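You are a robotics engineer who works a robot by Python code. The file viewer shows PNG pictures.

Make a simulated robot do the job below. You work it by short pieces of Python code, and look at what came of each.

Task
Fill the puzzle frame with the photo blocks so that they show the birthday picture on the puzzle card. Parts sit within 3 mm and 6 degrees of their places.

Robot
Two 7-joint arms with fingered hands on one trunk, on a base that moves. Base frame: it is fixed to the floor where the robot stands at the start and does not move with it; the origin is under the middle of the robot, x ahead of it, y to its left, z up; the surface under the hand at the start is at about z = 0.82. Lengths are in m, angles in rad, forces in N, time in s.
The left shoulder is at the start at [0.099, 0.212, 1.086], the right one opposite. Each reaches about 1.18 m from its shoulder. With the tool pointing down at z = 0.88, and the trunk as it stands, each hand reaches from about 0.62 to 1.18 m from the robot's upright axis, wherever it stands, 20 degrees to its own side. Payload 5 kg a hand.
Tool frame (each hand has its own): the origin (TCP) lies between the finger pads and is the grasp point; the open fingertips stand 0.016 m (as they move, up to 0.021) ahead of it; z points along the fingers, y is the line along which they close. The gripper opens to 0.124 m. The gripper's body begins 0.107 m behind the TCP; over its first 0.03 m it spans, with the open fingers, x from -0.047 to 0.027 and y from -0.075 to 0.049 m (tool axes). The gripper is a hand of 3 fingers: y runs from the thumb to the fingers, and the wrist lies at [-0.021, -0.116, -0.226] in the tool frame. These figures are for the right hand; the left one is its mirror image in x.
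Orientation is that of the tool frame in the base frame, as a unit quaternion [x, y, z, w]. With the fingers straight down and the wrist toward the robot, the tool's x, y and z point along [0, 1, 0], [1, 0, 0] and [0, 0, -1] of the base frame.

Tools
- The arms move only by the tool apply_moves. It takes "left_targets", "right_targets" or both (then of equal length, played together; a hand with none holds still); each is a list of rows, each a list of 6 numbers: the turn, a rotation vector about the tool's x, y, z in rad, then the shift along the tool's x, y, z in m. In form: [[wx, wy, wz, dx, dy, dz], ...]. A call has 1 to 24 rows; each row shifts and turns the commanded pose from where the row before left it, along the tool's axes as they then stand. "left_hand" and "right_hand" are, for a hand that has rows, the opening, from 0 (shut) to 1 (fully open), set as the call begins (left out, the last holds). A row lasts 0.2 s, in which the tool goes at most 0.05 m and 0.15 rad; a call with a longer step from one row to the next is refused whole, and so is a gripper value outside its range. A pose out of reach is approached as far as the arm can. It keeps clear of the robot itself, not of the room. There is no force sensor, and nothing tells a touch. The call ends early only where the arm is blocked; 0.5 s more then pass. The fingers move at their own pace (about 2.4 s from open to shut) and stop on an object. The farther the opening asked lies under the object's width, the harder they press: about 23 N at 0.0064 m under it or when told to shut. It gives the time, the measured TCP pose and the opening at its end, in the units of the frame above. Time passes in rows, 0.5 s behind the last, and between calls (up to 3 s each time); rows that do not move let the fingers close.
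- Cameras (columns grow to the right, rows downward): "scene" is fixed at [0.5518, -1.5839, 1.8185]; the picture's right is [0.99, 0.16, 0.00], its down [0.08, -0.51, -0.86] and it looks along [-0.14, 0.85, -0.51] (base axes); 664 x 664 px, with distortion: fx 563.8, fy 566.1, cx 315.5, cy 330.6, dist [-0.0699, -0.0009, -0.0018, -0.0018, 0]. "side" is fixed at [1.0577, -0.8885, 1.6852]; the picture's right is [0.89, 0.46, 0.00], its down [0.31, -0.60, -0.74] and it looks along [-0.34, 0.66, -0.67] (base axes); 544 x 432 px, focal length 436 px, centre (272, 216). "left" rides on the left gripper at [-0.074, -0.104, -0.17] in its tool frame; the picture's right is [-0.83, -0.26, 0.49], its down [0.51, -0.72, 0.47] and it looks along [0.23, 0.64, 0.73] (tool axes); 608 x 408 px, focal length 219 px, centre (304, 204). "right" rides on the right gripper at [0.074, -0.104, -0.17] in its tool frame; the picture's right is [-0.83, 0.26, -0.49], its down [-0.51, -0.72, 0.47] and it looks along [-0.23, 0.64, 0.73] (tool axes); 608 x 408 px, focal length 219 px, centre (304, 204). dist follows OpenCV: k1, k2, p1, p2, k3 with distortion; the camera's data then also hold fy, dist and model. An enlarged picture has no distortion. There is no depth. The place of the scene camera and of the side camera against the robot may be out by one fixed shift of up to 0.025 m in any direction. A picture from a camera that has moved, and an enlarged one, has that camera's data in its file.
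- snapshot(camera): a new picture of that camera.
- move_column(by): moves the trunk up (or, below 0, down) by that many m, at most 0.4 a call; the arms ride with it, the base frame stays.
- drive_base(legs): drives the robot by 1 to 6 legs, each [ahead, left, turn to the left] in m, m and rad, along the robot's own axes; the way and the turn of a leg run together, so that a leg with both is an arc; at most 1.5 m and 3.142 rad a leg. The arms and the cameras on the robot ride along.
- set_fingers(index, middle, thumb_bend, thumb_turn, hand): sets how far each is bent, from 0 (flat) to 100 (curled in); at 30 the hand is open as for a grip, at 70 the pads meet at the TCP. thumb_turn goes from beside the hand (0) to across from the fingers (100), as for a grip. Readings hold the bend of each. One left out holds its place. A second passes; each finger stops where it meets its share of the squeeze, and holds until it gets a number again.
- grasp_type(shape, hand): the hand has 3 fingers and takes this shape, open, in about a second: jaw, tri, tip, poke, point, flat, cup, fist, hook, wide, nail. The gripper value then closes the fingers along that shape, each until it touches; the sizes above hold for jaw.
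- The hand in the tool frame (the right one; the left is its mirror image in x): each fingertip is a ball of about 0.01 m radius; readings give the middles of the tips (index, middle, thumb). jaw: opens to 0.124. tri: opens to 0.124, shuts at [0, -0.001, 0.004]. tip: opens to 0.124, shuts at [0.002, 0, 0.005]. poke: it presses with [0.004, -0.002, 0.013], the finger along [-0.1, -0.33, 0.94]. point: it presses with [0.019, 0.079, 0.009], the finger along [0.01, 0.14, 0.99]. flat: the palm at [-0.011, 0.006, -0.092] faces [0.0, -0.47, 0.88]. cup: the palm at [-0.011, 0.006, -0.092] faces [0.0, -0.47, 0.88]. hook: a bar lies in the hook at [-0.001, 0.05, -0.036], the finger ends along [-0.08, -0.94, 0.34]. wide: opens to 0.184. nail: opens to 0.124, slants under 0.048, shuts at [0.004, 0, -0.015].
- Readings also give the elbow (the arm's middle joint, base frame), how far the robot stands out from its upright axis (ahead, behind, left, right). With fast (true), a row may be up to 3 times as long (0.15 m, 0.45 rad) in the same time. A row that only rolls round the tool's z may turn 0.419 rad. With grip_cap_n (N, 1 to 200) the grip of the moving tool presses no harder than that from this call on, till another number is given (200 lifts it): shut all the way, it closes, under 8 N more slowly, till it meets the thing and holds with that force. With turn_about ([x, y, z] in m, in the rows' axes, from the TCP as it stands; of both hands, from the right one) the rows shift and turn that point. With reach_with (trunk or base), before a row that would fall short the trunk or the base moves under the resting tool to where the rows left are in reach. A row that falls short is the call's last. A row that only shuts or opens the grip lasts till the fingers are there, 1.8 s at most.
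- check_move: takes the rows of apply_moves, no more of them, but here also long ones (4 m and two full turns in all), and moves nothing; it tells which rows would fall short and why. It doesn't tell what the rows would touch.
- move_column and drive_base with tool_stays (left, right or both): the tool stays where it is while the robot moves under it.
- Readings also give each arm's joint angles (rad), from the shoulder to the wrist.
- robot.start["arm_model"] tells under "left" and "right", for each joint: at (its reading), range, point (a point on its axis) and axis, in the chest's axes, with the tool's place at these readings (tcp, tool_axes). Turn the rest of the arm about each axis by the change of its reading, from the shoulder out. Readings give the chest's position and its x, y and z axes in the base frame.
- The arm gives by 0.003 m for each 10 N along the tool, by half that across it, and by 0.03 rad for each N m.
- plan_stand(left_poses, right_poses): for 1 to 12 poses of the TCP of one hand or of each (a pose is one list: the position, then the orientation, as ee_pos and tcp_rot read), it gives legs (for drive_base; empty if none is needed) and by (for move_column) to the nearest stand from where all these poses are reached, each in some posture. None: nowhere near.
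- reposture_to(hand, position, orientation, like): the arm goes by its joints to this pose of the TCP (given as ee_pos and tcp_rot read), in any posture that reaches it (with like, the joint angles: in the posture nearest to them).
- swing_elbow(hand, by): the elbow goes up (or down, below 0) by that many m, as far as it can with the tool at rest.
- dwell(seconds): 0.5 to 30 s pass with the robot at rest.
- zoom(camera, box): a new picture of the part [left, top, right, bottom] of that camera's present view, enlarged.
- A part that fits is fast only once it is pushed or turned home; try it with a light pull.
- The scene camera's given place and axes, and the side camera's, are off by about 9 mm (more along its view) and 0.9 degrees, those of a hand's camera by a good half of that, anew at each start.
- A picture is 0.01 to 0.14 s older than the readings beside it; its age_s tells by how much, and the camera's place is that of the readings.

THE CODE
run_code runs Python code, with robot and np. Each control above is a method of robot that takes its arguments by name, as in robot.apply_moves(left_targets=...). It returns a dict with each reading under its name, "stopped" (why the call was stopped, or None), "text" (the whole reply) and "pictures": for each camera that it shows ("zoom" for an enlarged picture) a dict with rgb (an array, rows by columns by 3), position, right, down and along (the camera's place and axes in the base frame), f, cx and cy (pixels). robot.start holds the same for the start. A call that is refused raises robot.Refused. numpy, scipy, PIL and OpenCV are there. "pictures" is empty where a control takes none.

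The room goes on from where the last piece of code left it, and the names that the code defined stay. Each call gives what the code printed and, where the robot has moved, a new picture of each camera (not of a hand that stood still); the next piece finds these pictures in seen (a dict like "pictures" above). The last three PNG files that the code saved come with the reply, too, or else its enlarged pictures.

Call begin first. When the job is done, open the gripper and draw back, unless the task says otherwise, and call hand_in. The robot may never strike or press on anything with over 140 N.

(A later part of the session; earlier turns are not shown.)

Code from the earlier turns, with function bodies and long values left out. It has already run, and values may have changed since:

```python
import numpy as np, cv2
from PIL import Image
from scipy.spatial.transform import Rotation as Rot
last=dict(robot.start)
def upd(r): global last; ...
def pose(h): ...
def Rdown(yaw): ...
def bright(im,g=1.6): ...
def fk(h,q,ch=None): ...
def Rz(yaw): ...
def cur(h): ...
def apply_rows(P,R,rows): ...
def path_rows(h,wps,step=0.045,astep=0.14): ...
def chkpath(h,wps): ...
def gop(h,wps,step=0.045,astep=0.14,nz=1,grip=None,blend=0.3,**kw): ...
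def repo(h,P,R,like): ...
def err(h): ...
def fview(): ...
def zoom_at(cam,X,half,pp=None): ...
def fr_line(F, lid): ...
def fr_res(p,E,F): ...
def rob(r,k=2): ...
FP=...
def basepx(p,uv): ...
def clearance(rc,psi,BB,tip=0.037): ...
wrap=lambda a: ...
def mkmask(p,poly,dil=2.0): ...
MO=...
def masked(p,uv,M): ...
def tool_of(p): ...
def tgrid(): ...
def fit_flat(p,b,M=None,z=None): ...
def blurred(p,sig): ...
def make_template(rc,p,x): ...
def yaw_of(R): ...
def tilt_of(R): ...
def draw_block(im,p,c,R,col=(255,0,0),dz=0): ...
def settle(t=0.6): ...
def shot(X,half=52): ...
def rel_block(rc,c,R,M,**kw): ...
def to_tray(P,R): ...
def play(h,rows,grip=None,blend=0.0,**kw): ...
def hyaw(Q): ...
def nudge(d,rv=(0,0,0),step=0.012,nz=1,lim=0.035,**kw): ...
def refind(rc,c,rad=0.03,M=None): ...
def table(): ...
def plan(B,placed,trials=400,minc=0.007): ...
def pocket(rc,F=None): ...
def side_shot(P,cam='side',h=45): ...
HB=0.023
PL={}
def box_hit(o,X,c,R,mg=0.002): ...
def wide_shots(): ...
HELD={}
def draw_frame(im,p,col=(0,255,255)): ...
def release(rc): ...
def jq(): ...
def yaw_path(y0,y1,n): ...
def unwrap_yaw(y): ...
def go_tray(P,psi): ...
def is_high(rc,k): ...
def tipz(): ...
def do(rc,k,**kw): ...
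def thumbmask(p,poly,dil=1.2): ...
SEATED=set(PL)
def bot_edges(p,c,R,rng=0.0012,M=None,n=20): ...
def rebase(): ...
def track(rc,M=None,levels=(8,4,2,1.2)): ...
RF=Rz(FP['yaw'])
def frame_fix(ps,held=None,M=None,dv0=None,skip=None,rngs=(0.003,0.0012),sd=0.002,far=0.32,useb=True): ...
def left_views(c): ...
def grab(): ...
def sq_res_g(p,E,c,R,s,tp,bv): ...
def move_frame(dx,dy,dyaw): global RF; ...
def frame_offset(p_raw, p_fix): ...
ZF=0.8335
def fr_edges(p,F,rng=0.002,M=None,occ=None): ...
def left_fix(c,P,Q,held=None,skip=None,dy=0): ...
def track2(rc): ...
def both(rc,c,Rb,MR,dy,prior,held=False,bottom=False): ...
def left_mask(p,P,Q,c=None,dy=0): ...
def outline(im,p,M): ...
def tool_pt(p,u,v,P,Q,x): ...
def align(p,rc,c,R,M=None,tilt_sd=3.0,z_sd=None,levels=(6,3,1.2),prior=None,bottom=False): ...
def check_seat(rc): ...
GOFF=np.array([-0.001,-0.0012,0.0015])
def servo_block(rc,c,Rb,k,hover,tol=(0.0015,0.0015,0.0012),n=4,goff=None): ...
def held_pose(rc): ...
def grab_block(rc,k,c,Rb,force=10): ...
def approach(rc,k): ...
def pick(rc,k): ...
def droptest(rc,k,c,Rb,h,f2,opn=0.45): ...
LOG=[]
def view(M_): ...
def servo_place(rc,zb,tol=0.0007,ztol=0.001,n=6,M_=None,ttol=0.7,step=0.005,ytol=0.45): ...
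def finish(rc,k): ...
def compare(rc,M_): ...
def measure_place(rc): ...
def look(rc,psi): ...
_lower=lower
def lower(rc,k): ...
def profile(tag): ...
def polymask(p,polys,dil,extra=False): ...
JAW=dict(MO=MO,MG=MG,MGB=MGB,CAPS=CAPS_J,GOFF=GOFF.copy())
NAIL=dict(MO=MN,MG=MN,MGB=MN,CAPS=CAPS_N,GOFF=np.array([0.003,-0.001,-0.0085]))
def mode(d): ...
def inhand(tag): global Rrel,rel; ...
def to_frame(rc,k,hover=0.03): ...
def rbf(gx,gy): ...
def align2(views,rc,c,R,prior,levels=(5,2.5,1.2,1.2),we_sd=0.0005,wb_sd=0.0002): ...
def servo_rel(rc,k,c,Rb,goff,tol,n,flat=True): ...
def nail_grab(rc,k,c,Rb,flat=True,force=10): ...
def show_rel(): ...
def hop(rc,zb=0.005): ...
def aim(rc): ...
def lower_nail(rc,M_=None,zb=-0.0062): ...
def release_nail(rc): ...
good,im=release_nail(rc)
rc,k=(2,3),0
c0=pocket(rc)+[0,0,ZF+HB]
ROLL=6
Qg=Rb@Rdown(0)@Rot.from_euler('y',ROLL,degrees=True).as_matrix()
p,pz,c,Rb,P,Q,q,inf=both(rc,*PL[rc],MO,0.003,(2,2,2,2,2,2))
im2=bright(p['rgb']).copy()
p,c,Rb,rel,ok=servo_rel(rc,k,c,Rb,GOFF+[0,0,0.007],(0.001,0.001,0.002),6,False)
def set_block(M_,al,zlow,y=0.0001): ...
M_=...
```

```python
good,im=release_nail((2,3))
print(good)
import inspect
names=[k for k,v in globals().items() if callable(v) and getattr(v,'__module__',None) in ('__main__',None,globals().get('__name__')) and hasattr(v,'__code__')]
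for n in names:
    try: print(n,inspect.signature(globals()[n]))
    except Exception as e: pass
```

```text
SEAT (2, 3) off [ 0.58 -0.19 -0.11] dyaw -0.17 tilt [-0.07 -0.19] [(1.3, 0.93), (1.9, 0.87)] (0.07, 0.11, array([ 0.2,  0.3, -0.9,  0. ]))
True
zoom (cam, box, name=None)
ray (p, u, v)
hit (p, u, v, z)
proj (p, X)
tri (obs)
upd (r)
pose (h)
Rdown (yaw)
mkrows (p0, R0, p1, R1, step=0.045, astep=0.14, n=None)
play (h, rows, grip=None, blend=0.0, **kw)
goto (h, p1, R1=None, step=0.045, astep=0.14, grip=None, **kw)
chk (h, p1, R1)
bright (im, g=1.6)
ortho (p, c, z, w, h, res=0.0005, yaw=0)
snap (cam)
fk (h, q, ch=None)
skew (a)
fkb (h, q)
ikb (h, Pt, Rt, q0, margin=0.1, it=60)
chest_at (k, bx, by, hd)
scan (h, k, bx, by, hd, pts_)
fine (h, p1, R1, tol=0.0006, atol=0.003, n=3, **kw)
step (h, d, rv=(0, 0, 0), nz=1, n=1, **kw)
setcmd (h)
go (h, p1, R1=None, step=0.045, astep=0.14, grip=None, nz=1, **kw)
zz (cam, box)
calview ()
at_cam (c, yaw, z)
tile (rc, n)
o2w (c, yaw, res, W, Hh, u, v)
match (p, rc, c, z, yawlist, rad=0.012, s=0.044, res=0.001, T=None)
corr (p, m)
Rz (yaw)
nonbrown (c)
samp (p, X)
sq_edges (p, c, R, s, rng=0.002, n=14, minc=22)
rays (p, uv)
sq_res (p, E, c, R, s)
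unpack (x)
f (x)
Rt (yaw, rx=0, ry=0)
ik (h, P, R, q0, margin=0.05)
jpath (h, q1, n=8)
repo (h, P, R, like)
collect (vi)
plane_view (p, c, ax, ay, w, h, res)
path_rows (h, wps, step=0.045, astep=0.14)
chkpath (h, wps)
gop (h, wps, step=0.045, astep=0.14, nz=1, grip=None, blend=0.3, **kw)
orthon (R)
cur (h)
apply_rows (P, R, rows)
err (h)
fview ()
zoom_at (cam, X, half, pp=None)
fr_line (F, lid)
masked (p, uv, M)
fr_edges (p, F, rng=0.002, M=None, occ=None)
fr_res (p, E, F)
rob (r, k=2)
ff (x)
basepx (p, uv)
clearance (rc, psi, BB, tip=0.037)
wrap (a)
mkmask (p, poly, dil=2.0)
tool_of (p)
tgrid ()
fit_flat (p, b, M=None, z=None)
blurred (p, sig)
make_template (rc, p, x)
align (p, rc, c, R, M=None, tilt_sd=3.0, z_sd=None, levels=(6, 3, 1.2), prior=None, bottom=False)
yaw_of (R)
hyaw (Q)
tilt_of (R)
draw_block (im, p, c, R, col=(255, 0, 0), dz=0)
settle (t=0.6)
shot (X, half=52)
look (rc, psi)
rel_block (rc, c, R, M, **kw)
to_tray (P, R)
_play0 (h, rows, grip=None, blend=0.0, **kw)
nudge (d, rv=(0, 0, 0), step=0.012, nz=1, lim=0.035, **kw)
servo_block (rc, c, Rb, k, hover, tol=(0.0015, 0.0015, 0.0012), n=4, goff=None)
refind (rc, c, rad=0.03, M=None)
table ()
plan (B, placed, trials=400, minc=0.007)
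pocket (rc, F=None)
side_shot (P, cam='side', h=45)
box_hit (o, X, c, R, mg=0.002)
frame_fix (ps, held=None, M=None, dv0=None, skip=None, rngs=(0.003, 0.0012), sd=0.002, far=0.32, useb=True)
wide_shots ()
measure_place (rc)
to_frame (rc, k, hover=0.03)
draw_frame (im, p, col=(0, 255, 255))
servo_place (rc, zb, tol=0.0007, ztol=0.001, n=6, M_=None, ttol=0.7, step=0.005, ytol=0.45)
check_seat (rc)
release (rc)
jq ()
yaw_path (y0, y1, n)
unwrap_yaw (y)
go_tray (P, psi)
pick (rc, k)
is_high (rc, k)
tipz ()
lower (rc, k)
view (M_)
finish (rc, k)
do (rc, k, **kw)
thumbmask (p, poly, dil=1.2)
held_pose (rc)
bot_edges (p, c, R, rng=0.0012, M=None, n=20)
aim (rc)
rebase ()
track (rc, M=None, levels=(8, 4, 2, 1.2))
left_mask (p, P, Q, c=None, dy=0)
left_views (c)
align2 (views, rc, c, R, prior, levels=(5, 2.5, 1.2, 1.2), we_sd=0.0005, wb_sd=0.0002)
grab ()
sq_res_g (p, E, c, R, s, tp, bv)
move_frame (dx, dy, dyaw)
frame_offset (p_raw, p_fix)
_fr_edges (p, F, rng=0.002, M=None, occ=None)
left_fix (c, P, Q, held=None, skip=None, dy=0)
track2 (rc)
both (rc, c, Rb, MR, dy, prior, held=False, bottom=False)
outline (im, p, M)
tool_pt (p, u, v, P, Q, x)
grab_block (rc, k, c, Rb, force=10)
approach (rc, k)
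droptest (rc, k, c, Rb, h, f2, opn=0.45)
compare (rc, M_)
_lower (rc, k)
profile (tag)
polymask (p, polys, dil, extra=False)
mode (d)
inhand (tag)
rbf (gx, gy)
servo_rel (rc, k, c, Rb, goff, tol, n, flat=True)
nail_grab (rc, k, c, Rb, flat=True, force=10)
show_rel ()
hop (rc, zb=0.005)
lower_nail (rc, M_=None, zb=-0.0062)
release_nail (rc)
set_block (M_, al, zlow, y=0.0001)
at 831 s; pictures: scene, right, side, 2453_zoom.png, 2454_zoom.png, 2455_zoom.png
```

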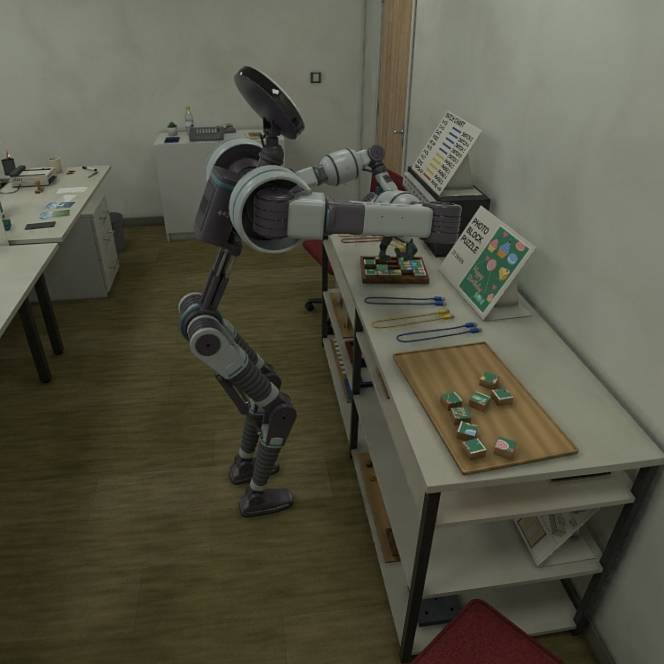

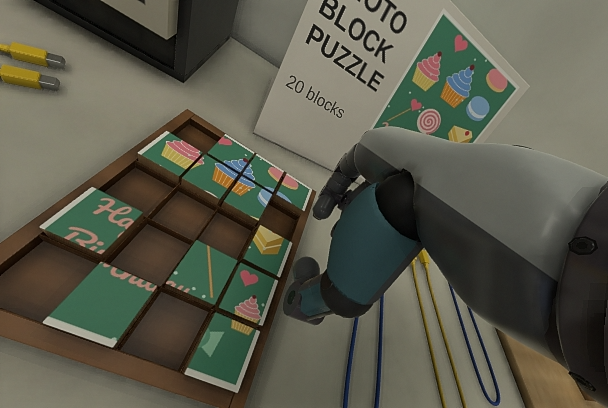

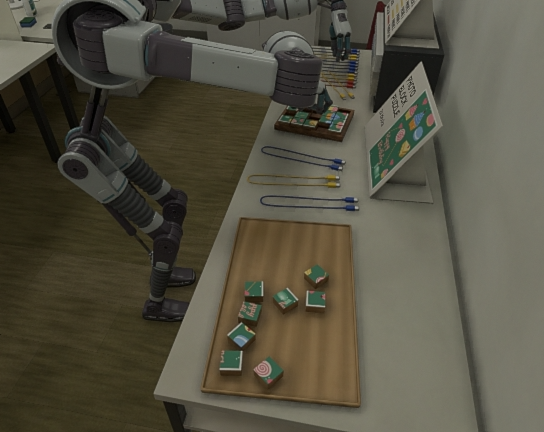

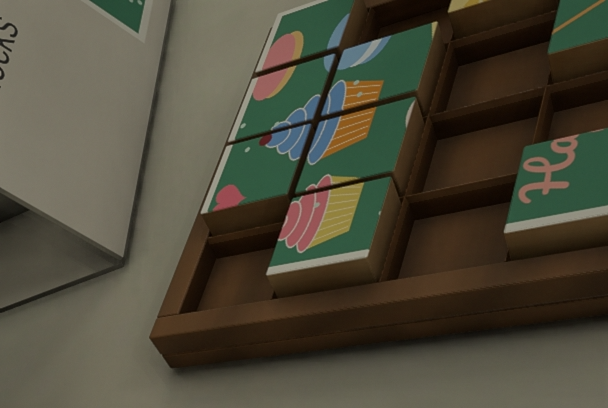

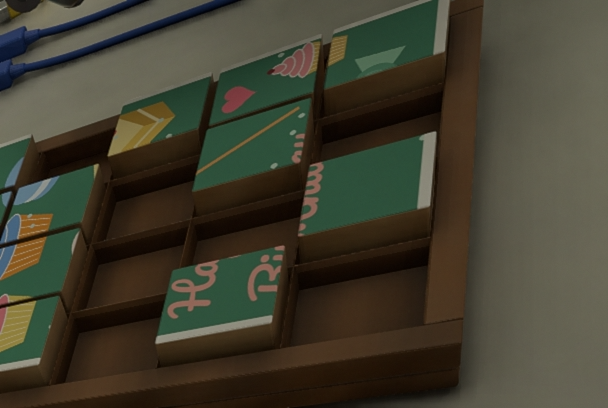

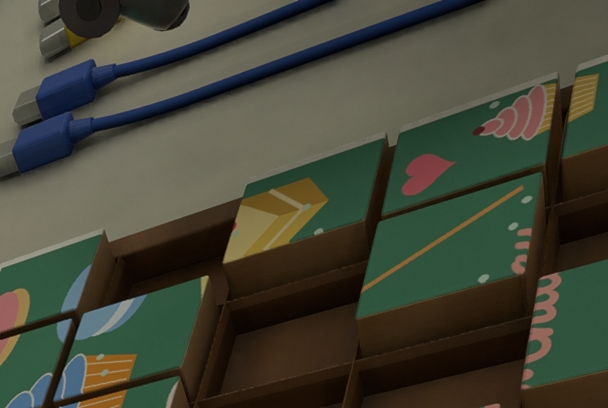

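```python
import inspect,dis
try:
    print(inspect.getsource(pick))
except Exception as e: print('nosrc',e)
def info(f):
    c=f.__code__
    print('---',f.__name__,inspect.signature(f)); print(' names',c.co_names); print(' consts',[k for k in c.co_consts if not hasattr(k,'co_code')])
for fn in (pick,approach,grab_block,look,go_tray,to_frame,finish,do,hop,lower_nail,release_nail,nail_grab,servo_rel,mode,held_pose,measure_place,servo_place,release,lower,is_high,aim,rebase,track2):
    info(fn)
table()
print(JAW.keys(),NAIL.keys())
print({k:v for k,v in JAW.items() if np.size(v)<10},{k:v for k,v in NAIL.items() if np.size(v)<10})
print(SEATED, PL.keys(), HELD.keys() if isinstance(HELD,dict) else HELD)
from PIL import Image
Image.fromarray(np.zeros((8,8,3),np.uint8)).save('z.png')
```

```text
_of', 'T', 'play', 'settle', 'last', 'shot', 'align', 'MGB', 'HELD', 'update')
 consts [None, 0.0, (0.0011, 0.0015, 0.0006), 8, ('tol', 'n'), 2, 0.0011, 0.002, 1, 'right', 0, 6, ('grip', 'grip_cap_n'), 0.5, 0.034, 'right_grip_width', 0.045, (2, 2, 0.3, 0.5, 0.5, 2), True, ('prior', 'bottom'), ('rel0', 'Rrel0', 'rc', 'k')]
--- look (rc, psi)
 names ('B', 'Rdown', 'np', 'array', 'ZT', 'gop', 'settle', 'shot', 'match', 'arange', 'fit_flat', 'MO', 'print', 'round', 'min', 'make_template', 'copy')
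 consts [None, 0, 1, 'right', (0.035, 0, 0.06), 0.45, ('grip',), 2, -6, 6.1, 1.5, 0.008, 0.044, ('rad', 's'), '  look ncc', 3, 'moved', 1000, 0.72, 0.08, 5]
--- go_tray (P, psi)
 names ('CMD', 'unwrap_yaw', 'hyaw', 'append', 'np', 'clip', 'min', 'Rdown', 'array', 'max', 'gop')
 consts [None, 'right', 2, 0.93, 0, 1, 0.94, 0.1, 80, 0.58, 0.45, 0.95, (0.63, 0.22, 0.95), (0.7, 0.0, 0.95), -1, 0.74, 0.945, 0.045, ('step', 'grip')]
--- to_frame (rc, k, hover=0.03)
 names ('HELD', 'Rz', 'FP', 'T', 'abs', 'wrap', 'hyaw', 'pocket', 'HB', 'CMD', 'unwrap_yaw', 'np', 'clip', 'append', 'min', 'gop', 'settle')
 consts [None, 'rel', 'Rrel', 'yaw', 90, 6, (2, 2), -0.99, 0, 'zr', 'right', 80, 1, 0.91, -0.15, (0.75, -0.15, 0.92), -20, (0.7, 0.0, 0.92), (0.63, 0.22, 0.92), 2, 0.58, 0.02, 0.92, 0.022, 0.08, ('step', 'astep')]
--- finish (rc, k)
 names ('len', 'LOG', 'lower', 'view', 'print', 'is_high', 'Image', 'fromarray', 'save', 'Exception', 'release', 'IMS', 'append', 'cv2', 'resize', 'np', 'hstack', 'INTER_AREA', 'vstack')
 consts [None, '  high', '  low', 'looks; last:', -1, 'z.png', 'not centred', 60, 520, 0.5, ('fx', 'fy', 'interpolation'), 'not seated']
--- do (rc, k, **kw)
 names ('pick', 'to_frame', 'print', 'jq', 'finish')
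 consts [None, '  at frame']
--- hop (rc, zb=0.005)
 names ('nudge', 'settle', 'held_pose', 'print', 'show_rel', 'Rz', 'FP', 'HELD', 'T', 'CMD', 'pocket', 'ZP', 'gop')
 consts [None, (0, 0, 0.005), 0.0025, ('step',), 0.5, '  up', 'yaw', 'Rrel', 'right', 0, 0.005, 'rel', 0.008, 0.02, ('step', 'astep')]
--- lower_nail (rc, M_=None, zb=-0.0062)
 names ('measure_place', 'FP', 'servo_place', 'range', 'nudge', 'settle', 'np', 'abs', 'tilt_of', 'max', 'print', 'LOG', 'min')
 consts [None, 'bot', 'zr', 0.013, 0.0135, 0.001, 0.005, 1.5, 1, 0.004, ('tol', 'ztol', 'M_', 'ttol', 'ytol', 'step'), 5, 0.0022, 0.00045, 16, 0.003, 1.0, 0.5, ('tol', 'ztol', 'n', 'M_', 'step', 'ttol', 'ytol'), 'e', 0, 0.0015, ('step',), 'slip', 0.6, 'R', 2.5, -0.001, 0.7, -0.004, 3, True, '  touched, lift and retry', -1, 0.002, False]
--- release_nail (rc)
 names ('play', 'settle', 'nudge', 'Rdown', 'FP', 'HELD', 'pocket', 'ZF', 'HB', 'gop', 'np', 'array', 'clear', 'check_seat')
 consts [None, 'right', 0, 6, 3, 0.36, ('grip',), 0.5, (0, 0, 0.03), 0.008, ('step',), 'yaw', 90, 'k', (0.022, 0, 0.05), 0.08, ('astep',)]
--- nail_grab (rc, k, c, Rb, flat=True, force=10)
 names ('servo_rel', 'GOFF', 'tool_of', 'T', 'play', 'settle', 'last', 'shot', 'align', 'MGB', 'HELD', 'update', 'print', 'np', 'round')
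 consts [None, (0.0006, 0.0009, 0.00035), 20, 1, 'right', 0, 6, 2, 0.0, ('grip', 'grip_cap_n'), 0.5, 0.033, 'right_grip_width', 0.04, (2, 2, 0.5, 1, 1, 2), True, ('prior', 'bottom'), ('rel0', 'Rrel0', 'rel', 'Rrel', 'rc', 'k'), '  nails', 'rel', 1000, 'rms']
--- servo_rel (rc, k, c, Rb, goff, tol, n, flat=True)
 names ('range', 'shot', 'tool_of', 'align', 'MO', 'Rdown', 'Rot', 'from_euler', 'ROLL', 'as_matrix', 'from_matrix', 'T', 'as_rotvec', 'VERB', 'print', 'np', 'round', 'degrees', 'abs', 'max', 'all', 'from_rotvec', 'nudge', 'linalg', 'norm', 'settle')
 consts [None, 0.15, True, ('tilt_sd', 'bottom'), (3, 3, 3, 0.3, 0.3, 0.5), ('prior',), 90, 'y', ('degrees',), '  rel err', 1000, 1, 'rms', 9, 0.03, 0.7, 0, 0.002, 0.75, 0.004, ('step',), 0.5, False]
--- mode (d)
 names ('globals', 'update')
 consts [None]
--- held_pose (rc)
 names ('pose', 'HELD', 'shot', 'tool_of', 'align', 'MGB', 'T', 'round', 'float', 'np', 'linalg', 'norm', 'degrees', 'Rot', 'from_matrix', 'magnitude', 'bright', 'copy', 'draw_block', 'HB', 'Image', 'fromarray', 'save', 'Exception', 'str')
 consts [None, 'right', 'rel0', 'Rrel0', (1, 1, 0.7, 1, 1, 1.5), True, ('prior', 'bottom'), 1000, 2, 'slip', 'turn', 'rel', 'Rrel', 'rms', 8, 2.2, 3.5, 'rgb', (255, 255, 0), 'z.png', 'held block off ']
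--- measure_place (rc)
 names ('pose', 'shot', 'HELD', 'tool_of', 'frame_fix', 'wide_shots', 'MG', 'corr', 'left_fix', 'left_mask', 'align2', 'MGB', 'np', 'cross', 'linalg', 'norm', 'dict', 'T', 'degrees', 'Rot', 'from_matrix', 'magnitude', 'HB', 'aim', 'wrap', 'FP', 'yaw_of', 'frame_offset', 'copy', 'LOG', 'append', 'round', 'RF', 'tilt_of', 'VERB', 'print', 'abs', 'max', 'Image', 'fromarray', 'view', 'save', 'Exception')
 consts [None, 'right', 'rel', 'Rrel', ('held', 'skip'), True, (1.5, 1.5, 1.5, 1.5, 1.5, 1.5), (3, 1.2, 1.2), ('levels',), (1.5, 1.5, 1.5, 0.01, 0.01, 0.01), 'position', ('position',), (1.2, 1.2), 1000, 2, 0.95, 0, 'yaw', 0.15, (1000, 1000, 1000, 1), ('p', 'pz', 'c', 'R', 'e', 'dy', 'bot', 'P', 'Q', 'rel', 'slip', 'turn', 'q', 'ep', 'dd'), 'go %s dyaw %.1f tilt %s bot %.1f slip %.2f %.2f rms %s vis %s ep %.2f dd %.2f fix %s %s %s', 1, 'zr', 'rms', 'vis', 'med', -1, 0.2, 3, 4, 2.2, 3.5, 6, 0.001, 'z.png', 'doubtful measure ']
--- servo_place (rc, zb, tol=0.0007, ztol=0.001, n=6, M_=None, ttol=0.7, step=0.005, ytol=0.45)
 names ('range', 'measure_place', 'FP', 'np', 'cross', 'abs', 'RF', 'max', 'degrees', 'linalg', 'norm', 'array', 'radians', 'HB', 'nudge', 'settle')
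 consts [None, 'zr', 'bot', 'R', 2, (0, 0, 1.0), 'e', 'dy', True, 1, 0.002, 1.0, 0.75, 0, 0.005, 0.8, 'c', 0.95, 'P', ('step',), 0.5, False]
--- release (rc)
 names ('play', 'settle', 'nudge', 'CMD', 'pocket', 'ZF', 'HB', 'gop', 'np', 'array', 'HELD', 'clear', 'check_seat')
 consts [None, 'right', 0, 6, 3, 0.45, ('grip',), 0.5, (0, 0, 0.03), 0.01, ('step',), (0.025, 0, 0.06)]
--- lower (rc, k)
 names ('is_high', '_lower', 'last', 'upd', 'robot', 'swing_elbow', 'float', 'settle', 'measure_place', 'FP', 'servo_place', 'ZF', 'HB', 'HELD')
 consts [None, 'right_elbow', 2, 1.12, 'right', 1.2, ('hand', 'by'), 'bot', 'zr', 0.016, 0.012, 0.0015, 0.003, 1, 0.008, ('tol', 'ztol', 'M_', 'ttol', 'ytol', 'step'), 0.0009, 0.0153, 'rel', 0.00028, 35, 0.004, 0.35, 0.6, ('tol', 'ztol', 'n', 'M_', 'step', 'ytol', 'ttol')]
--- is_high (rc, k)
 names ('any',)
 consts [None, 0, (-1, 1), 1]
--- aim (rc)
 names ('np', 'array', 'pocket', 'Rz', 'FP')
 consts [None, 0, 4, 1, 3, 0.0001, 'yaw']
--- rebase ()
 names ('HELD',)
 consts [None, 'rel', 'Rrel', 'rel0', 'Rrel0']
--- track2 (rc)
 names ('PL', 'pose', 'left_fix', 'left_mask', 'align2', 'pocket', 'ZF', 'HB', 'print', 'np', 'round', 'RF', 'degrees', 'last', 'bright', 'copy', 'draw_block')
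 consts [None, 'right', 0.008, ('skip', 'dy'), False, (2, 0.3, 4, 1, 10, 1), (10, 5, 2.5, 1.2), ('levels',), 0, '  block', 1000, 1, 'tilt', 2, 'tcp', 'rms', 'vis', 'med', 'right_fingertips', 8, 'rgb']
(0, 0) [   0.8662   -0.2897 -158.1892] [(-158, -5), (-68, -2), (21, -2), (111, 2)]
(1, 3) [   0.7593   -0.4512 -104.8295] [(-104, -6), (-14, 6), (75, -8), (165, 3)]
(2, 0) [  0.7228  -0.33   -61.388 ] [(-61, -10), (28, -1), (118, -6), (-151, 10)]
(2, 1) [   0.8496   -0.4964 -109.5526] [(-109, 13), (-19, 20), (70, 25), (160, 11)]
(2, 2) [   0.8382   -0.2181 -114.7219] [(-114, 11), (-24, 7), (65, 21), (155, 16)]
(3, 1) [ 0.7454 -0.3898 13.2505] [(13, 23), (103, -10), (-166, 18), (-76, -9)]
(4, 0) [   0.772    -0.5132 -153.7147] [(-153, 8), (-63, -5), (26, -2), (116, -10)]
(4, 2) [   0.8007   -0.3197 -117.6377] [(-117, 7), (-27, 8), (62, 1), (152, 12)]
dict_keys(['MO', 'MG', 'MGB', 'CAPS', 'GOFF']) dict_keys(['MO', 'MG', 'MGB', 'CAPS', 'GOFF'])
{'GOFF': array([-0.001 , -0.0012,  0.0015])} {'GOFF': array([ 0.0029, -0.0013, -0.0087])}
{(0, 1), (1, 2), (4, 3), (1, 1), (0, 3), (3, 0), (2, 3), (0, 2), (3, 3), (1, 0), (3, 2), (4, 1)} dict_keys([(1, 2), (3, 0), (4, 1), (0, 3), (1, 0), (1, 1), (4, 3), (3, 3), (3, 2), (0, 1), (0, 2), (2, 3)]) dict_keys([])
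at 831 s; pictures: z.png
```

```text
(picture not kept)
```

```python
import sys,dis
print(sys.version)
def dec(fn):
    code=fn.__code__ if hasattr(fn,'__code__') else fn
    st=[];out=[]
    kw=[None]
    def pop():
        return st.pop() if st else '?'
    for ins in dis.get_instructions(code):
        op=ins.opname;a=ins.argval
        if ins.is_jump_target: out.append('L%d:'%ins.offset)
        if op in('RESUME','PRECALL','PUSH_NULL','MAKE_CELL','COPY_FREE_VARS','NOP','EXTENDED_ARG','GET_ITER','TO_BOOL','CACHE','NOT_TAKEN','END_FOR','POP_ITER'): continue
        if op in('LOAD_FAST','LOAD_GLOBAL','LOAD_NAME','LOAD_DEREF','LOAD_CLOSURE','LOAD_FAST_CHECK','LOAD_FAST_BORROW','LOAD_FAST_AND_CLEAR'): st.append(str(a))
        elif op in('LOAD_FAST_LOAD_FAST','LOAD_FAST_BORROW_LOAD_FAST_BORROW'): st.extend(a)
        elif op in('LOAD_CONST','LOAD_SMALL_INT'): st.append(repr(a) if not hasattr(a,'co_code') else '<code %s>'%dec(a))
        elif op in('LOAD_ATTR','LOAD_METHOD'): st.append(pop()+'.'+a)
        elif op=='KW_NAMES': kw[0]=code.co_consts[ins.arg]
        elif op in('CALL','CALL_KW','CALL_FUNCTION','CALL_METHOD','CALL_FUNCTION_KW'):
            if op in('CALL_KW','CALL_FUNCTION_KW'): kw[0]=eval(pop())
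            ar=[pop() for _ in range(ins.arg)][::-1]
            if kw[0]:
                n=len(kw[0]); ar=ar[:len(ar)-n]+['%s=%s'%z for z in zip(kw[0],ar[len(ar)-n:])]; kw[0]=None
            st.append(pop()+'('+','.join(ar)+')')
        elif op=='BINARY_OP': b=pop();c=pop(); st.append('(%s%s%s)'%(c,ins.argrepr,b) if ins.argrepr!='[]' else '%s[%s]'%(c,b))
        elif op in('BINARY_ADD','BINARY_SUBTRACT','BINARY_MULTIPLY','BINARY_TRUE_DIVIDE','BINARY_MATRIX_MULTIPLY','INPLACE_ADD','INPLACE_SUBTRACT','BINARY_MODULO'): b=pop();c=pop(); st.append('(%s%s%s)'%(c,{'ADD':'+','SUBTRACT':'-','MULTIPLY':'*','TRUE_DIVIDE':'/','MATRIX_MULTIPLY':'@','MODULO':'%'}[op.split('_',1)[1]],b))
        elif op in('COMPARE_OP','IS_OP','CONTAINS_OP'): b=pop();c=pop(); st.append('(%s %s %s)'%(c,ins.argrepr if op=='COMPARE_OP' else op+str(ins.arg),b))
        elif op=='BINARY_SUBSCR': b=pop();c=pop(); st.append('%s[%s]'%(c,b))
        elif op=='BINARY_SLICE': e=pop();b=pop();c=pop(); st.append('%s[%s:%s]'%(c,b,e))
        elif op=='BUILD_SLICE': ar=[pop() for _ in range(ins.arg)][::-1]; st.append(':'.join(x if x!='None' else '' for x in ar))
        elif op in('BUILD_TUPLE','BUILD_LIST','BUILD_SET'): ar=[pop() for _ in range(ins.arg)][::-1]; st.append(('(%s)' if op=='BUILD_TUPLE' else '[%s]')%','.join(ar))
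        elif op=='LIST_EXTEND': b=pop();c=pop(); st.append('list'+b if c=='[]' else c+'+'+b)
        elif op=='UNARY_NEGATIVE': st.append('-'+pop())
        elif op=='UNARY_NOT': st.append('not '+pop())
        elif op in('STORE_FAST','STORE_GLOBAL','STORE_NAME','STORE_DEREF'): out.append('%s=%s;'%(a,pop()))
        elif op=='STORE_FAST_STORE_FAST': out.append('%s=%s;'%(a[0],pop())); out.append('%s=%s;'%(a[1],pop()))
        elif op=='STORE_FAST_LOAD_FAST': out.append('%s=%s;'%(a[0],pop())); st.append(a[1])
        elif op=='STORE_SUBSCR': b=pop();c=pop(); out.append('%s[%s]=%s;'%(c,b,pop()))
        elif op=='UNPACK_SEQUENCE': b=pop(); out.append('_u=%s;'%b); st.extend(['_u%d'%i for i in range(a)][::-1])
        elif op=='POP_TOP': out.append(pop()+';')
        elif op=='RETURN_VALUE': out.append('return %s;'%pop())
        elif op=='RETURN_CONST': out.append('return %r;'%(a,))
        elif op.startswith('POP_JUMP'): out.append('[%s %s ->L%d]'%(op.split('IF_')[1],pop(),a))
        elif op.startswith('JUMP'): out.append('[%s L%d]'%(op,a))
        elif op=='FOR_ITER': out.append('for(%s else L%d)'%(pop(),a)); st.append('it')
        elif op=='RAISE_VARARGS': out.append('raise %s;'%pop())
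        elif op=='LOAD_ASSERTION_ERROR': st.append('Assert')
        elif op=='SWAP' and len(st)>=a: st[-1],st[-a]=st[-a],st[-1]
        elif op=='COPY' and len(st)>=a: st.append(st[-a])
        else: out.append('<%s>'%op)
    return ' '.join(out)
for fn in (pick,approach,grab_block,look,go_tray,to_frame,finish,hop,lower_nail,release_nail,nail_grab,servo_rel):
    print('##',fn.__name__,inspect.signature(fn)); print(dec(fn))
Image.fromarray(np.zeros((8,8,3),np.uint8)).save('z.png')
```

```text
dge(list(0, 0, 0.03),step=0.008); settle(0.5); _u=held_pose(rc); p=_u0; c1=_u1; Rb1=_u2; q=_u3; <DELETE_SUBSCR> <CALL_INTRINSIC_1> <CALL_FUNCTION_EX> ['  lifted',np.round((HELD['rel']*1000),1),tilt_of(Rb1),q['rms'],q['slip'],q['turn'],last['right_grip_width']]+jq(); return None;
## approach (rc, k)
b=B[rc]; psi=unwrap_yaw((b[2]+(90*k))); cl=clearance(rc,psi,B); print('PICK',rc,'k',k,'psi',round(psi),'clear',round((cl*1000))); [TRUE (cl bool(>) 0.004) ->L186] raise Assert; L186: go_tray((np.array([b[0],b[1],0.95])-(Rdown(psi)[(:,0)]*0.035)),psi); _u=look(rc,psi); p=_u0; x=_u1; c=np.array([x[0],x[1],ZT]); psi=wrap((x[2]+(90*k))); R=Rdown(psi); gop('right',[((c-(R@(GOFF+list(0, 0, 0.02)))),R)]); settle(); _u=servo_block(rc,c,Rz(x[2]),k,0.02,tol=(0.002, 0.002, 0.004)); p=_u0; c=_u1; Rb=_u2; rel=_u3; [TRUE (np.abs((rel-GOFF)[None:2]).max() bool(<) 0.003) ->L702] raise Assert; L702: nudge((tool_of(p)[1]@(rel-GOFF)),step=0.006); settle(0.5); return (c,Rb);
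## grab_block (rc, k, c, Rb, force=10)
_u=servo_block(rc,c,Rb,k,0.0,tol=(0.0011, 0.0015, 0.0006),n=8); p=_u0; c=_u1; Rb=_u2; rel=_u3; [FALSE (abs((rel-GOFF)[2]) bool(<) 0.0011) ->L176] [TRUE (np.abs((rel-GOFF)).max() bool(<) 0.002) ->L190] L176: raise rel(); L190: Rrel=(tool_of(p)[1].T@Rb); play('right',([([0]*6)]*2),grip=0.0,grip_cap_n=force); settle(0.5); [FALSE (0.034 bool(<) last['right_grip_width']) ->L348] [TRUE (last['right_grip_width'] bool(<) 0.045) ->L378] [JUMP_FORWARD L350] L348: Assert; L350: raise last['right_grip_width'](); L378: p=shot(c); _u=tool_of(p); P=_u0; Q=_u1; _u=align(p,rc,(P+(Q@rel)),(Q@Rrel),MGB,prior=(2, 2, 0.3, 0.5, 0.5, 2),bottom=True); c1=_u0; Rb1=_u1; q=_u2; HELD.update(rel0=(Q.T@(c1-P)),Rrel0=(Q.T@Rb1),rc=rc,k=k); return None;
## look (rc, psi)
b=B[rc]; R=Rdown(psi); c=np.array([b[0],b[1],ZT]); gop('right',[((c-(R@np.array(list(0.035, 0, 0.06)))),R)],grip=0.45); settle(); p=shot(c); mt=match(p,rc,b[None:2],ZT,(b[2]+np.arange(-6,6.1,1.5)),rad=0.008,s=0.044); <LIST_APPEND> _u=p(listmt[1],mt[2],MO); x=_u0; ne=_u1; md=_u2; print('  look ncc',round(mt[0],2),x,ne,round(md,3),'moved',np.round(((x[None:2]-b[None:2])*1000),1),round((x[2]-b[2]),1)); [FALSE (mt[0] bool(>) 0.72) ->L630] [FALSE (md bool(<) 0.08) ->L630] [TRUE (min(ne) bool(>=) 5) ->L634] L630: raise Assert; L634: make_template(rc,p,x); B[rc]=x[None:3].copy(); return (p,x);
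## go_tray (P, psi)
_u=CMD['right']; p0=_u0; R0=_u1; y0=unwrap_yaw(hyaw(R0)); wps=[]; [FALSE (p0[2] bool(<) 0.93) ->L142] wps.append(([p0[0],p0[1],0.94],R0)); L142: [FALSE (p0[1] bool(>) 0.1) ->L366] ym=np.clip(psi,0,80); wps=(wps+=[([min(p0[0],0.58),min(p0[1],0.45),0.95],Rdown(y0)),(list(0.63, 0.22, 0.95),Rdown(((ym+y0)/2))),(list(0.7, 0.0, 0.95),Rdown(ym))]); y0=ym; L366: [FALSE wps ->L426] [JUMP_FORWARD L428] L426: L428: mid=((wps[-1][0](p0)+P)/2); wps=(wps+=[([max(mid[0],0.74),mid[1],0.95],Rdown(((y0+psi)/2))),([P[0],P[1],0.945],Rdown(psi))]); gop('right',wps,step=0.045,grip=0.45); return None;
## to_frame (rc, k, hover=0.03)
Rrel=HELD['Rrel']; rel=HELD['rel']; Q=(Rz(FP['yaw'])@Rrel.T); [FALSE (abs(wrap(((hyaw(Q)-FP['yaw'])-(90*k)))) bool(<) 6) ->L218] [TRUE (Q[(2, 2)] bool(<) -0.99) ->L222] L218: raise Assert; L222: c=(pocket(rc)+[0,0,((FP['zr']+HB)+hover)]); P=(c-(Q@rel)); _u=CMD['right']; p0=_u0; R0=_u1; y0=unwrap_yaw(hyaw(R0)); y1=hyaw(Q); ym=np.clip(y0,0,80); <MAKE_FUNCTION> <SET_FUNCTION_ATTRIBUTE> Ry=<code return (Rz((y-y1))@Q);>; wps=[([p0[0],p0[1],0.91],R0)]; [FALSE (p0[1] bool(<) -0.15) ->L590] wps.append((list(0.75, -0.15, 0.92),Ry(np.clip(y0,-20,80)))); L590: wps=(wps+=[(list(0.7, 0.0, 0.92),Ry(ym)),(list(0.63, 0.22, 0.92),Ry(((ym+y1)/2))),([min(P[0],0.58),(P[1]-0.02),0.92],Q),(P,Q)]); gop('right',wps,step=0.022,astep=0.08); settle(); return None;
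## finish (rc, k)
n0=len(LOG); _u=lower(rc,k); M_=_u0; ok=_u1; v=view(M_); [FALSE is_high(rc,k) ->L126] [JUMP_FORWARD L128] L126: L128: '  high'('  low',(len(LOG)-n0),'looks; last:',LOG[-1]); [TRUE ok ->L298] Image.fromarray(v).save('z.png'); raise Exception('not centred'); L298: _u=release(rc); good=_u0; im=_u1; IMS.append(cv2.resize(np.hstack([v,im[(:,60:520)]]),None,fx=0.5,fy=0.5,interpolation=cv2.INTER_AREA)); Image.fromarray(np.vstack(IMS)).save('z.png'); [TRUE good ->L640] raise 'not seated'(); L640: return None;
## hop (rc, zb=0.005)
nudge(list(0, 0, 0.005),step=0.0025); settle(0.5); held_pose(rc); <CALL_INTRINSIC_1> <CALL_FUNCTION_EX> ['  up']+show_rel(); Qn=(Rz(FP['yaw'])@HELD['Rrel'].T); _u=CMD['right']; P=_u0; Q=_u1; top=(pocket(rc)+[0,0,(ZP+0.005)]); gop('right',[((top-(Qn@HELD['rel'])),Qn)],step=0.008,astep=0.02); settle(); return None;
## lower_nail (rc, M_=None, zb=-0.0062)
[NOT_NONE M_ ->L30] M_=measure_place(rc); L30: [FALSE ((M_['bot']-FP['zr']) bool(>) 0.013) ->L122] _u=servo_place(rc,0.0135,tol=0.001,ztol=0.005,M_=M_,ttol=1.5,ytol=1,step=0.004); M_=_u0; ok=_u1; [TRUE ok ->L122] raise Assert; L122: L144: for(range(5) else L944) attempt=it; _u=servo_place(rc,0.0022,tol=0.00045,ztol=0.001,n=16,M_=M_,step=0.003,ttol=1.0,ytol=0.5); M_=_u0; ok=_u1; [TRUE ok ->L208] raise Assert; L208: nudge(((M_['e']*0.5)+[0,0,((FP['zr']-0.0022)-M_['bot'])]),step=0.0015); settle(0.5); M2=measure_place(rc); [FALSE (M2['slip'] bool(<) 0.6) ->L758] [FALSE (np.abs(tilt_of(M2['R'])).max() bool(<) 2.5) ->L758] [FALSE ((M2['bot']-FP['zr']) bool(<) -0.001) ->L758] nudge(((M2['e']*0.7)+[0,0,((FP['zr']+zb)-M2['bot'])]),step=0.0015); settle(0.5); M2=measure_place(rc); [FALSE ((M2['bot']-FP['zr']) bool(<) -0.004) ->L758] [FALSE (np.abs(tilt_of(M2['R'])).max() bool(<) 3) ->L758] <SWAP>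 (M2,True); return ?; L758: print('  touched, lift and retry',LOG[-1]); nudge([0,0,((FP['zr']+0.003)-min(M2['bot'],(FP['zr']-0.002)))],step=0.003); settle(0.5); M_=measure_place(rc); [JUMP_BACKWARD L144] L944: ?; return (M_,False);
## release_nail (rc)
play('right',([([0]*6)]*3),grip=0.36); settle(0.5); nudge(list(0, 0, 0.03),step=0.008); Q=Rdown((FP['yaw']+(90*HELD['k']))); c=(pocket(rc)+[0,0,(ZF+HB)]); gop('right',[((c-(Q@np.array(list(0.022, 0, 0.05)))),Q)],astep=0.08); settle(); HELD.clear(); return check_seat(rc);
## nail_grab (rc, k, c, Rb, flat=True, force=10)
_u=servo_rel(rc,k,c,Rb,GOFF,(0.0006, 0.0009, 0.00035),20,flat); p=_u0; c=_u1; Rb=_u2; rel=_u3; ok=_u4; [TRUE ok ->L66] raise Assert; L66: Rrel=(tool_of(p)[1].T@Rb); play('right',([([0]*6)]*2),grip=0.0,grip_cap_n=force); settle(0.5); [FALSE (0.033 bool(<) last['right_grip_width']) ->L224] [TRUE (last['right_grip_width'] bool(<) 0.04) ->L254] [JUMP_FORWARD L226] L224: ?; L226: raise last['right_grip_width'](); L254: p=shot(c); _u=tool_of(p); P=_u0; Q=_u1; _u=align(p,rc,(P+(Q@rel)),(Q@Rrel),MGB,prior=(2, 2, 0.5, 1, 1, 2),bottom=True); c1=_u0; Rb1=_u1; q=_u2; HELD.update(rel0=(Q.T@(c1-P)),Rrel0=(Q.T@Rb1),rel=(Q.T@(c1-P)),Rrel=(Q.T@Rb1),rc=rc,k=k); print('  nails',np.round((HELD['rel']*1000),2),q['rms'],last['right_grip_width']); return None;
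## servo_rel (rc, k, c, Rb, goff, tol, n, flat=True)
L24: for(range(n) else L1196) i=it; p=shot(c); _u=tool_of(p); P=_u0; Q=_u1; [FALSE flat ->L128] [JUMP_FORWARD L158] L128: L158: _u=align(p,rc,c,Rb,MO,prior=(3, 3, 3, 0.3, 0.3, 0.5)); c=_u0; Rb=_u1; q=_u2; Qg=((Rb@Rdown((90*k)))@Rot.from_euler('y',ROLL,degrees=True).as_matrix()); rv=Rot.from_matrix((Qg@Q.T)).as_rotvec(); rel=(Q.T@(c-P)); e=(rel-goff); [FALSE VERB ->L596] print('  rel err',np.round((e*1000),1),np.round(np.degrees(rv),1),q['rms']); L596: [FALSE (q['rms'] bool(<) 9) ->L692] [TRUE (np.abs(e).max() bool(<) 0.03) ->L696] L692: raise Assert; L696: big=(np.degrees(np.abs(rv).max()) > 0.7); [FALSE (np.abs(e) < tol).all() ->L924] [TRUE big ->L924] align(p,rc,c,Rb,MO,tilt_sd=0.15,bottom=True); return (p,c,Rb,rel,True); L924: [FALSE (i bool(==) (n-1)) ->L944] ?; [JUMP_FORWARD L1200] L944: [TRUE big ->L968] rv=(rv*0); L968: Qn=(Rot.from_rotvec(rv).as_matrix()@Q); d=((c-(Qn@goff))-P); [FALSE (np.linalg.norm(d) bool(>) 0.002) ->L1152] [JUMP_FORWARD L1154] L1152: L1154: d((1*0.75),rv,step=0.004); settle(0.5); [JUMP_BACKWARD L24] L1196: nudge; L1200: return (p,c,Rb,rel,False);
at 831 s; pictures: z.png
```

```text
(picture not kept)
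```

```python
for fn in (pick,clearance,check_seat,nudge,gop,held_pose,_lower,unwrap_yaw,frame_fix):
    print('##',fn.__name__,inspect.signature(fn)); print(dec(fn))
print(pose('right'),jq())
Image.fromarray(np.zeros((8,8,3),np.uint8)).save('z.png')
```

```text
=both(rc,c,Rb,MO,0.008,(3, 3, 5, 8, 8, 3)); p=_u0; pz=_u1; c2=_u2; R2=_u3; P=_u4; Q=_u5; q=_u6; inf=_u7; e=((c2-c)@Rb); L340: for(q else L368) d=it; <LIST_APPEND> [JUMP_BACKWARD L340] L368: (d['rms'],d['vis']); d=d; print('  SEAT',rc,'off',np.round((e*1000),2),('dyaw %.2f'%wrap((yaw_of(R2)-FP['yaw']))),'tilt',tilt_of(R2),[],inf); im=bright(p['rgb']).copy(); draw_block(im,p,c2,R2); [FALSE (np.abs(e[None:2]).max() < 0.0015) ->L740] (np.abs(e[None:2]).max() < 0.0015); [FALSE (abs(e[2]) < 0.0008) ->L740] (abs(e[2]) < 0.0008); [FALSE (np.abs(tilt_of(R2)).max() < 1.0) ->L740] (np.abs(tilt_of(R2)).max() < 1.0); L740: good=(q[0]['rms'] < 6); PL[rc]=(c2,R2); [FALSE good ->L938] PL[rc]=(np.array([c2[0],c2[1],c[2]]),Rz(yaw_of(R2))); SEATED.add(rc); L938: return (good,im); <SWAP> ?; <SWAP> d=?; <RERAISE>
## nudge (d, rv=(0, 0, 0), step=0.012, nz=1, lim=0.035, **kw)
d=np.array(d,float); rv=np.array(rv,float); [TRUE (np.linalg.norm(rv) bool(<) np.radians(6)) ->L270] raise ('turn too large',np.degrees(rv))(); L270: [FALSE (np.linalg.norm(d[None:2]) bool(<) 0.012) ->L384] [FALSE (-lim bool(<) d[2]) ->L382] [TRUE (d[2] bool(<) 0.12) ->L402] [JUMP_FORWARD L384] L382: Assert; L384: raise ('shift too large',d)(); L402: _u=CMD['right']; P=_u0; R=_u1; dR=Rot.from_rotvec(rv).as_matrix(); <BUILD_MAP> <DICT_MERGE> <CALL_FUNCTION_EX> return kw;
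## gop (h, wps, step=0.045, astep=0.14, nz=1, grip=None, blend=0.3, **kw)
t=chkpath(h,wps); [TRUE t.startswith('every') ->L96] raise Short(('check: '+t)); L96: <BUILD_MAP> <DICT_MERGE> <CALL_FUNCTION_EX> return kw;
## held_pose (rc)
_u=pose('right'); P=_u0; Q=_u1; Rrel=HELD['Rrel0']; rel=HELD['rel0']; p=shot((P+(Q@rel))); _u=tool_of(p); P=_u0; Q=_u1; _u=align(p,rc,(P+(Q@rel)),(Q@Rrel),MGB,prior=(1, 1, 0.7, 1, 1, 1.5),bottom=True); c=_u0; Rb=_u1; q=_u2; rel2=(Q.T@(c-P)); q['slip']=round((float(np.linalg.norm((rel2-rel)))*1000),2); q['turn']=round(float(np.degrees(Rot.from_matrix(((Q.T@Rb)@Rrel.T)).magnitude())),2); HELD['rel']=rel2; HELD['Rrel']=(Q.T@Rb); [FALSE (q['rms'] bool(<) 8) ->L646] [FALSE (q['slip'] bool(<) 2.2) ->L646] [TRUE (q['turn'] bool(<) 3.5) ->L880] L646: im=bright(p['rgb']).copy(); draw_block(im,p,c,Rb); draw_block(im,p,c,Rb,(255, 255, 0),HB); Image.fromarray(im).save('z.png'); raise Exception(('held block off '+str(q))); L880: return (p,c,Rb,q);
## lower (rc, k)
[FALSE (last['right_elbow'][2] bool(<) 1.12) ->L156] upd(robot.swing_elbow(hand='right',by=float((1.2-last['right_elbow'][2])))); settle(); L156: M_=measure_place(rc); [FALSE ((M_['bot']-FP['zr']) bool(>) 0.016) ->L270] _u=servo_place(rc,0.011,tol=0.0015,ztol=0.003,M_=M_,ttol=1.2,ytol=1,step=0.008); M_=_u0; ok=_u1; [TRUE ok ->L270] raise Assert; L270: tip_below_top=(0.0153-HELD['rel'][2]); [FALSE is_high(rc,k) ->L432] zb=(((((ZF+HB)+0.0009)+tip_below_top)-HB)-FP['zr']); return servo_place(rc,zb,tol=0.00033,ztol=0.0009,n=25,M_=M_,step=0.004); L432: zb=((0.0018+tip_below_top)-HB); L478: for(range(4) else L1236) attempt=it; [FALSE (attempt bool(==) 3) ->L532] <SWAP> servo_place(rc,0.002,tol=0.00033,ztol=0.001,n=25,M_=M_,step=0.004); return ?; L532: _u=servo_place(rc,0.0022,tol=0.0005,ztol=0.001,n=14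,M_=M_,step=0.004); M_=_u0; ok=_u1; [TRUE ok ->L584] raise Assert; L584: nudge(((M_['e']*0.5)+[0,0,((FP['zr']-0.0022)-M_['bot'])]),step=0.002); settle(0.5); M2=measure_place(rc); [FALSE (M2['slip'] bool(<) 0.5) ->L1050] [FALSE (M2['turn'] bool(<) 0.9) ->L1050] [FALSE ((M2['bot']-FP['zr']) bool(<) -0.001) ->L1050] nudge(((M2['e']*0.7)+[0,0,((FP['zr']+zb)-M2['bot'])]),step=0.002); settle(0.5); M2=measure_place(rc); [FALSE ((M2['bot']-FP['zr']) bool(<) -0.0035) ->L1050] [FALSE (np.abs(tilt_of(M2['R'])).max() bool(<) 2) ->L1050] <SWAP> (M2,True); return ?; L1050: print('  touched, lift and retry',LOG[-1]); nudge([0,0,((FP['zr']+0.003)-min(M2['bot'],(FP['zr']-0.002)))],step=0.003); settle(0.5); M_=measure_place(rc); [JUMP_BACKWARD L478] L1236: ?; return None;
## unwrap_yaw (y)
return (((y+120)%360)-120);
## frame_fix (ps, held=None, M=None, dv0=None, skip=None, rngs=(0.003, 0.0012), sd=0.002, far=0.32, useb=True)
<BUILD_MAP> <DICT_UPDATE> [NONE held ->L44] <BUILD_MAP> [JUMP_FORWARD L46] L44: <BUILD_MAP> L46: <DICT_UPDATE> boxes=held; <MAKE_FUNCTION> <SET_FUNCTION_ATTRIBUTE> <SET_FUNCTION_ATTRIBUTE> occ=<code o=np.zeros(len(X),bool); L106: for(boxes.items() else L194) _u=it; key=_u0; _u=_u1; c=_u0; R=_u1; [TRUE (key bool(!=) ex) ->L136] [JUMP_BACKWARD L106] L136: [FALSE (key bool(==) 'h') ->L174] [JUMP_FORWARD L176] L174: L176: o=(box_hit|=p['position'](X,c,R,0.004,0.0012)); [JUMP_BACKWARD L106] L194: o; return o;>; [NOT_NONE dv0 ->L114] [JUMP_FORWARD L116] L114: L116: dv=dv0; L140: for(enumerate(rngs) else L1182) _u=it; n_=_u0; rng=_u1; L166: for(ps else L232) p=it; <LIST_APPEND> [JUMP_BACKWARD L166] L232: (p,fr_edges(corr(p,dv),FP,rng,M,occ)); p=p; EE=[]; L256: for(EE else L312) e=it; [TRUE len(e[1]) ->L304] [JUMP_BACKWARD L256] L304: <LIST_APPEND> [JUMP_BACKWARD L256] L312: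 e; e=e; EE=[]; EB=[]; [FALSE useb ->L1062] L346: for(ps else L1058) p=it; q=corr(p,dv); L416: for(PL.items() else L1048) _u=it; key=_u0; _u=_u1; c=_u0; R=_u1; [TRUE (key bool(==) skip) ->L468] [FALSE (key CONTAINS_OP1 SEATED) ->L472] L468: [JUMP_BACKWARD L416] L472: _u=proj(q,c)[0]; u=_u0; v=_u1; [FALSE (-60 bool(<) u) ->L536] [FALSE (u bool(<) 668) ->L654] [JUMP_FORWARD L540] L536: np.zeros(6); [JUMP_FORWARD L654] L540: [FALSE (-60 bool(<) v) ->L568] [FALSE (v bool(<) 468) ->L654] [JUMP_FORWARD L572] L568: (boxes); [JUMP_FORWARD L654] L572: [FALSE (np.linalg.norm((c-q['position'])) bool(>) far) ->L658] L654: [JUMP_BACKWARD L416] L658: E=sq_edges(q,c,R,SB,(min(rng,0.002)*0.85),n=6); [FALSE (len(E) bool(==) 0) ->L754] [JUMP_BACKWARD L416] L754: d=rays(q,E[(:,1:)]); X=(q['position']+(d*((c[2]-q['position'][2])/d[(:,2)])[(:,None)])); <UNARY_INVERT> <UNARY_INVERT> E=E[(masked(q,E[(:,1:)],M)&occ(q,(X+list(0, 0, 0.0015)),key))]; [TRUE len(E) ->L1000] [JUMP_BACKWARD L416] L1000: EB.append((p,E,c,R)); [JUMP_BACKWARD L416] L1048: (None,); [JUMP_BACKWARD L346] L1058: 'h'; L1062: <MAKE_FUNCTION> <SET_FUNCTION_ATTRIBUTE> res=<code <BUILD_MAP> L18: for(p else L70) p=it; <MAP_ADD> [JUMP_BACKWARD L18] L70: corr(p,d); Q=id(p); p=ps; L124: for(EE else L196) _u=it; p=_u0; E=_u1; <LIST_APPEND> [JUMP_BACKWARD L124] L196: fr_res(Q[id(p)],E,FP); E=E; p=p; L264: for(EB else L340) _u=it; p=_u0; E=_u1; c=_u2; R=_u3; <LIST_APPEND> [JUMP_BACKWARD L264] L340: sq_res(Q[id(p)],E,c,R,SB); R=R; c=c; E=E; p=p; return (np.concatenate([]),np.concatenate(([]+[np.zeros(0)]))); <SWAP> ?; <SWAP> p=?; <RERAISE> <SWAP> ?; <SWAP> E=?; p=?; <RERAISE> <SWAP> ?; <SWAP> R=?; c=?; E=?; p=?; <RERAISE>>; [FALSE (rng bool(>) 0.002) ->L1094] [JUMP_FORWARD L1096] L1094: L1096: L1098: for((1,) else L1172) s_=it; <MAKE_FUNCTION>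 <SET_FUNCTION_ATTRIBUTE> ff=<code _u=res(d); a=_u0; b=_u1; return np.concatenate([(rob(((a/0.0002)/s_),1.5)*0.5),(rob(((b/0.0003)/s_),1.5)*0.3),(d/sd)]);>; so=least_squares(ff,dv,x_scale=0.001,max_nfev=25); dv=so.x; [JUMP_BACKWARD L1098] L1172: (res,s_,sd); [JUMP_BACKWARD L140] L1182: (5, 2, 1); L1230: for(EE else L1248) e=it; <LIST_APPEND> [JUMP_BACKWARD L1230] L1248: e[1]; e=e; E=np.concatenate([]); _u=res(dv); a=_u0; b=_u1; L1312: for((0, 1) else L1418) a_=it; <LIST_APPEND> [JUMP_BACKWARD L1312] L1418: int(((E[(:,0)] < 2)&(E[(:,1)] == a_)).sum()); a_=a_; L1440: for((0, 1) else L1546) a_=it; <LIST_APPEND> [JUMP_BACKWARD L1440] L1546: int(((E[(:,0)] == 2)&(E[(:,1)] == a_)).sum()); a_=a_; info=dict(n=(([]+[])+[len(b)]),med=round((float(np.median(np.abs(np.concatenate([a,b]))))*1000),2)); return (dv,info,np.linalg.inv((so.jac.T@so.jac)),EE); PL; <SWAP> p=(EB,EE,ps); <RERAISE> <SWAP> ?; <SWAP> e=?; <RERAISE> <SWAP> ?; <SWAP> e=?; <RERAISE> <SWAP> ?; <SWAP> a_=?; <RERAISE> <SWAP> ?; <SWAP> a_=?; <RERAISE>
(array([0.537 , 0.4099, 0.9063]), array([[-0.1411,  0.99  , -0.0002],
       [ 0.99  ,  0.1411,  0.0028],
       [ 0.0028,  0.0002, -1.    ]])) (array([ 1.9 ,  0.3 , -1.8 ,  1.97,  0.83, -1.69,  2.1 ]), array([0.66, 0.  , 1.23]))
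at 831 s; pictures: z.png
```

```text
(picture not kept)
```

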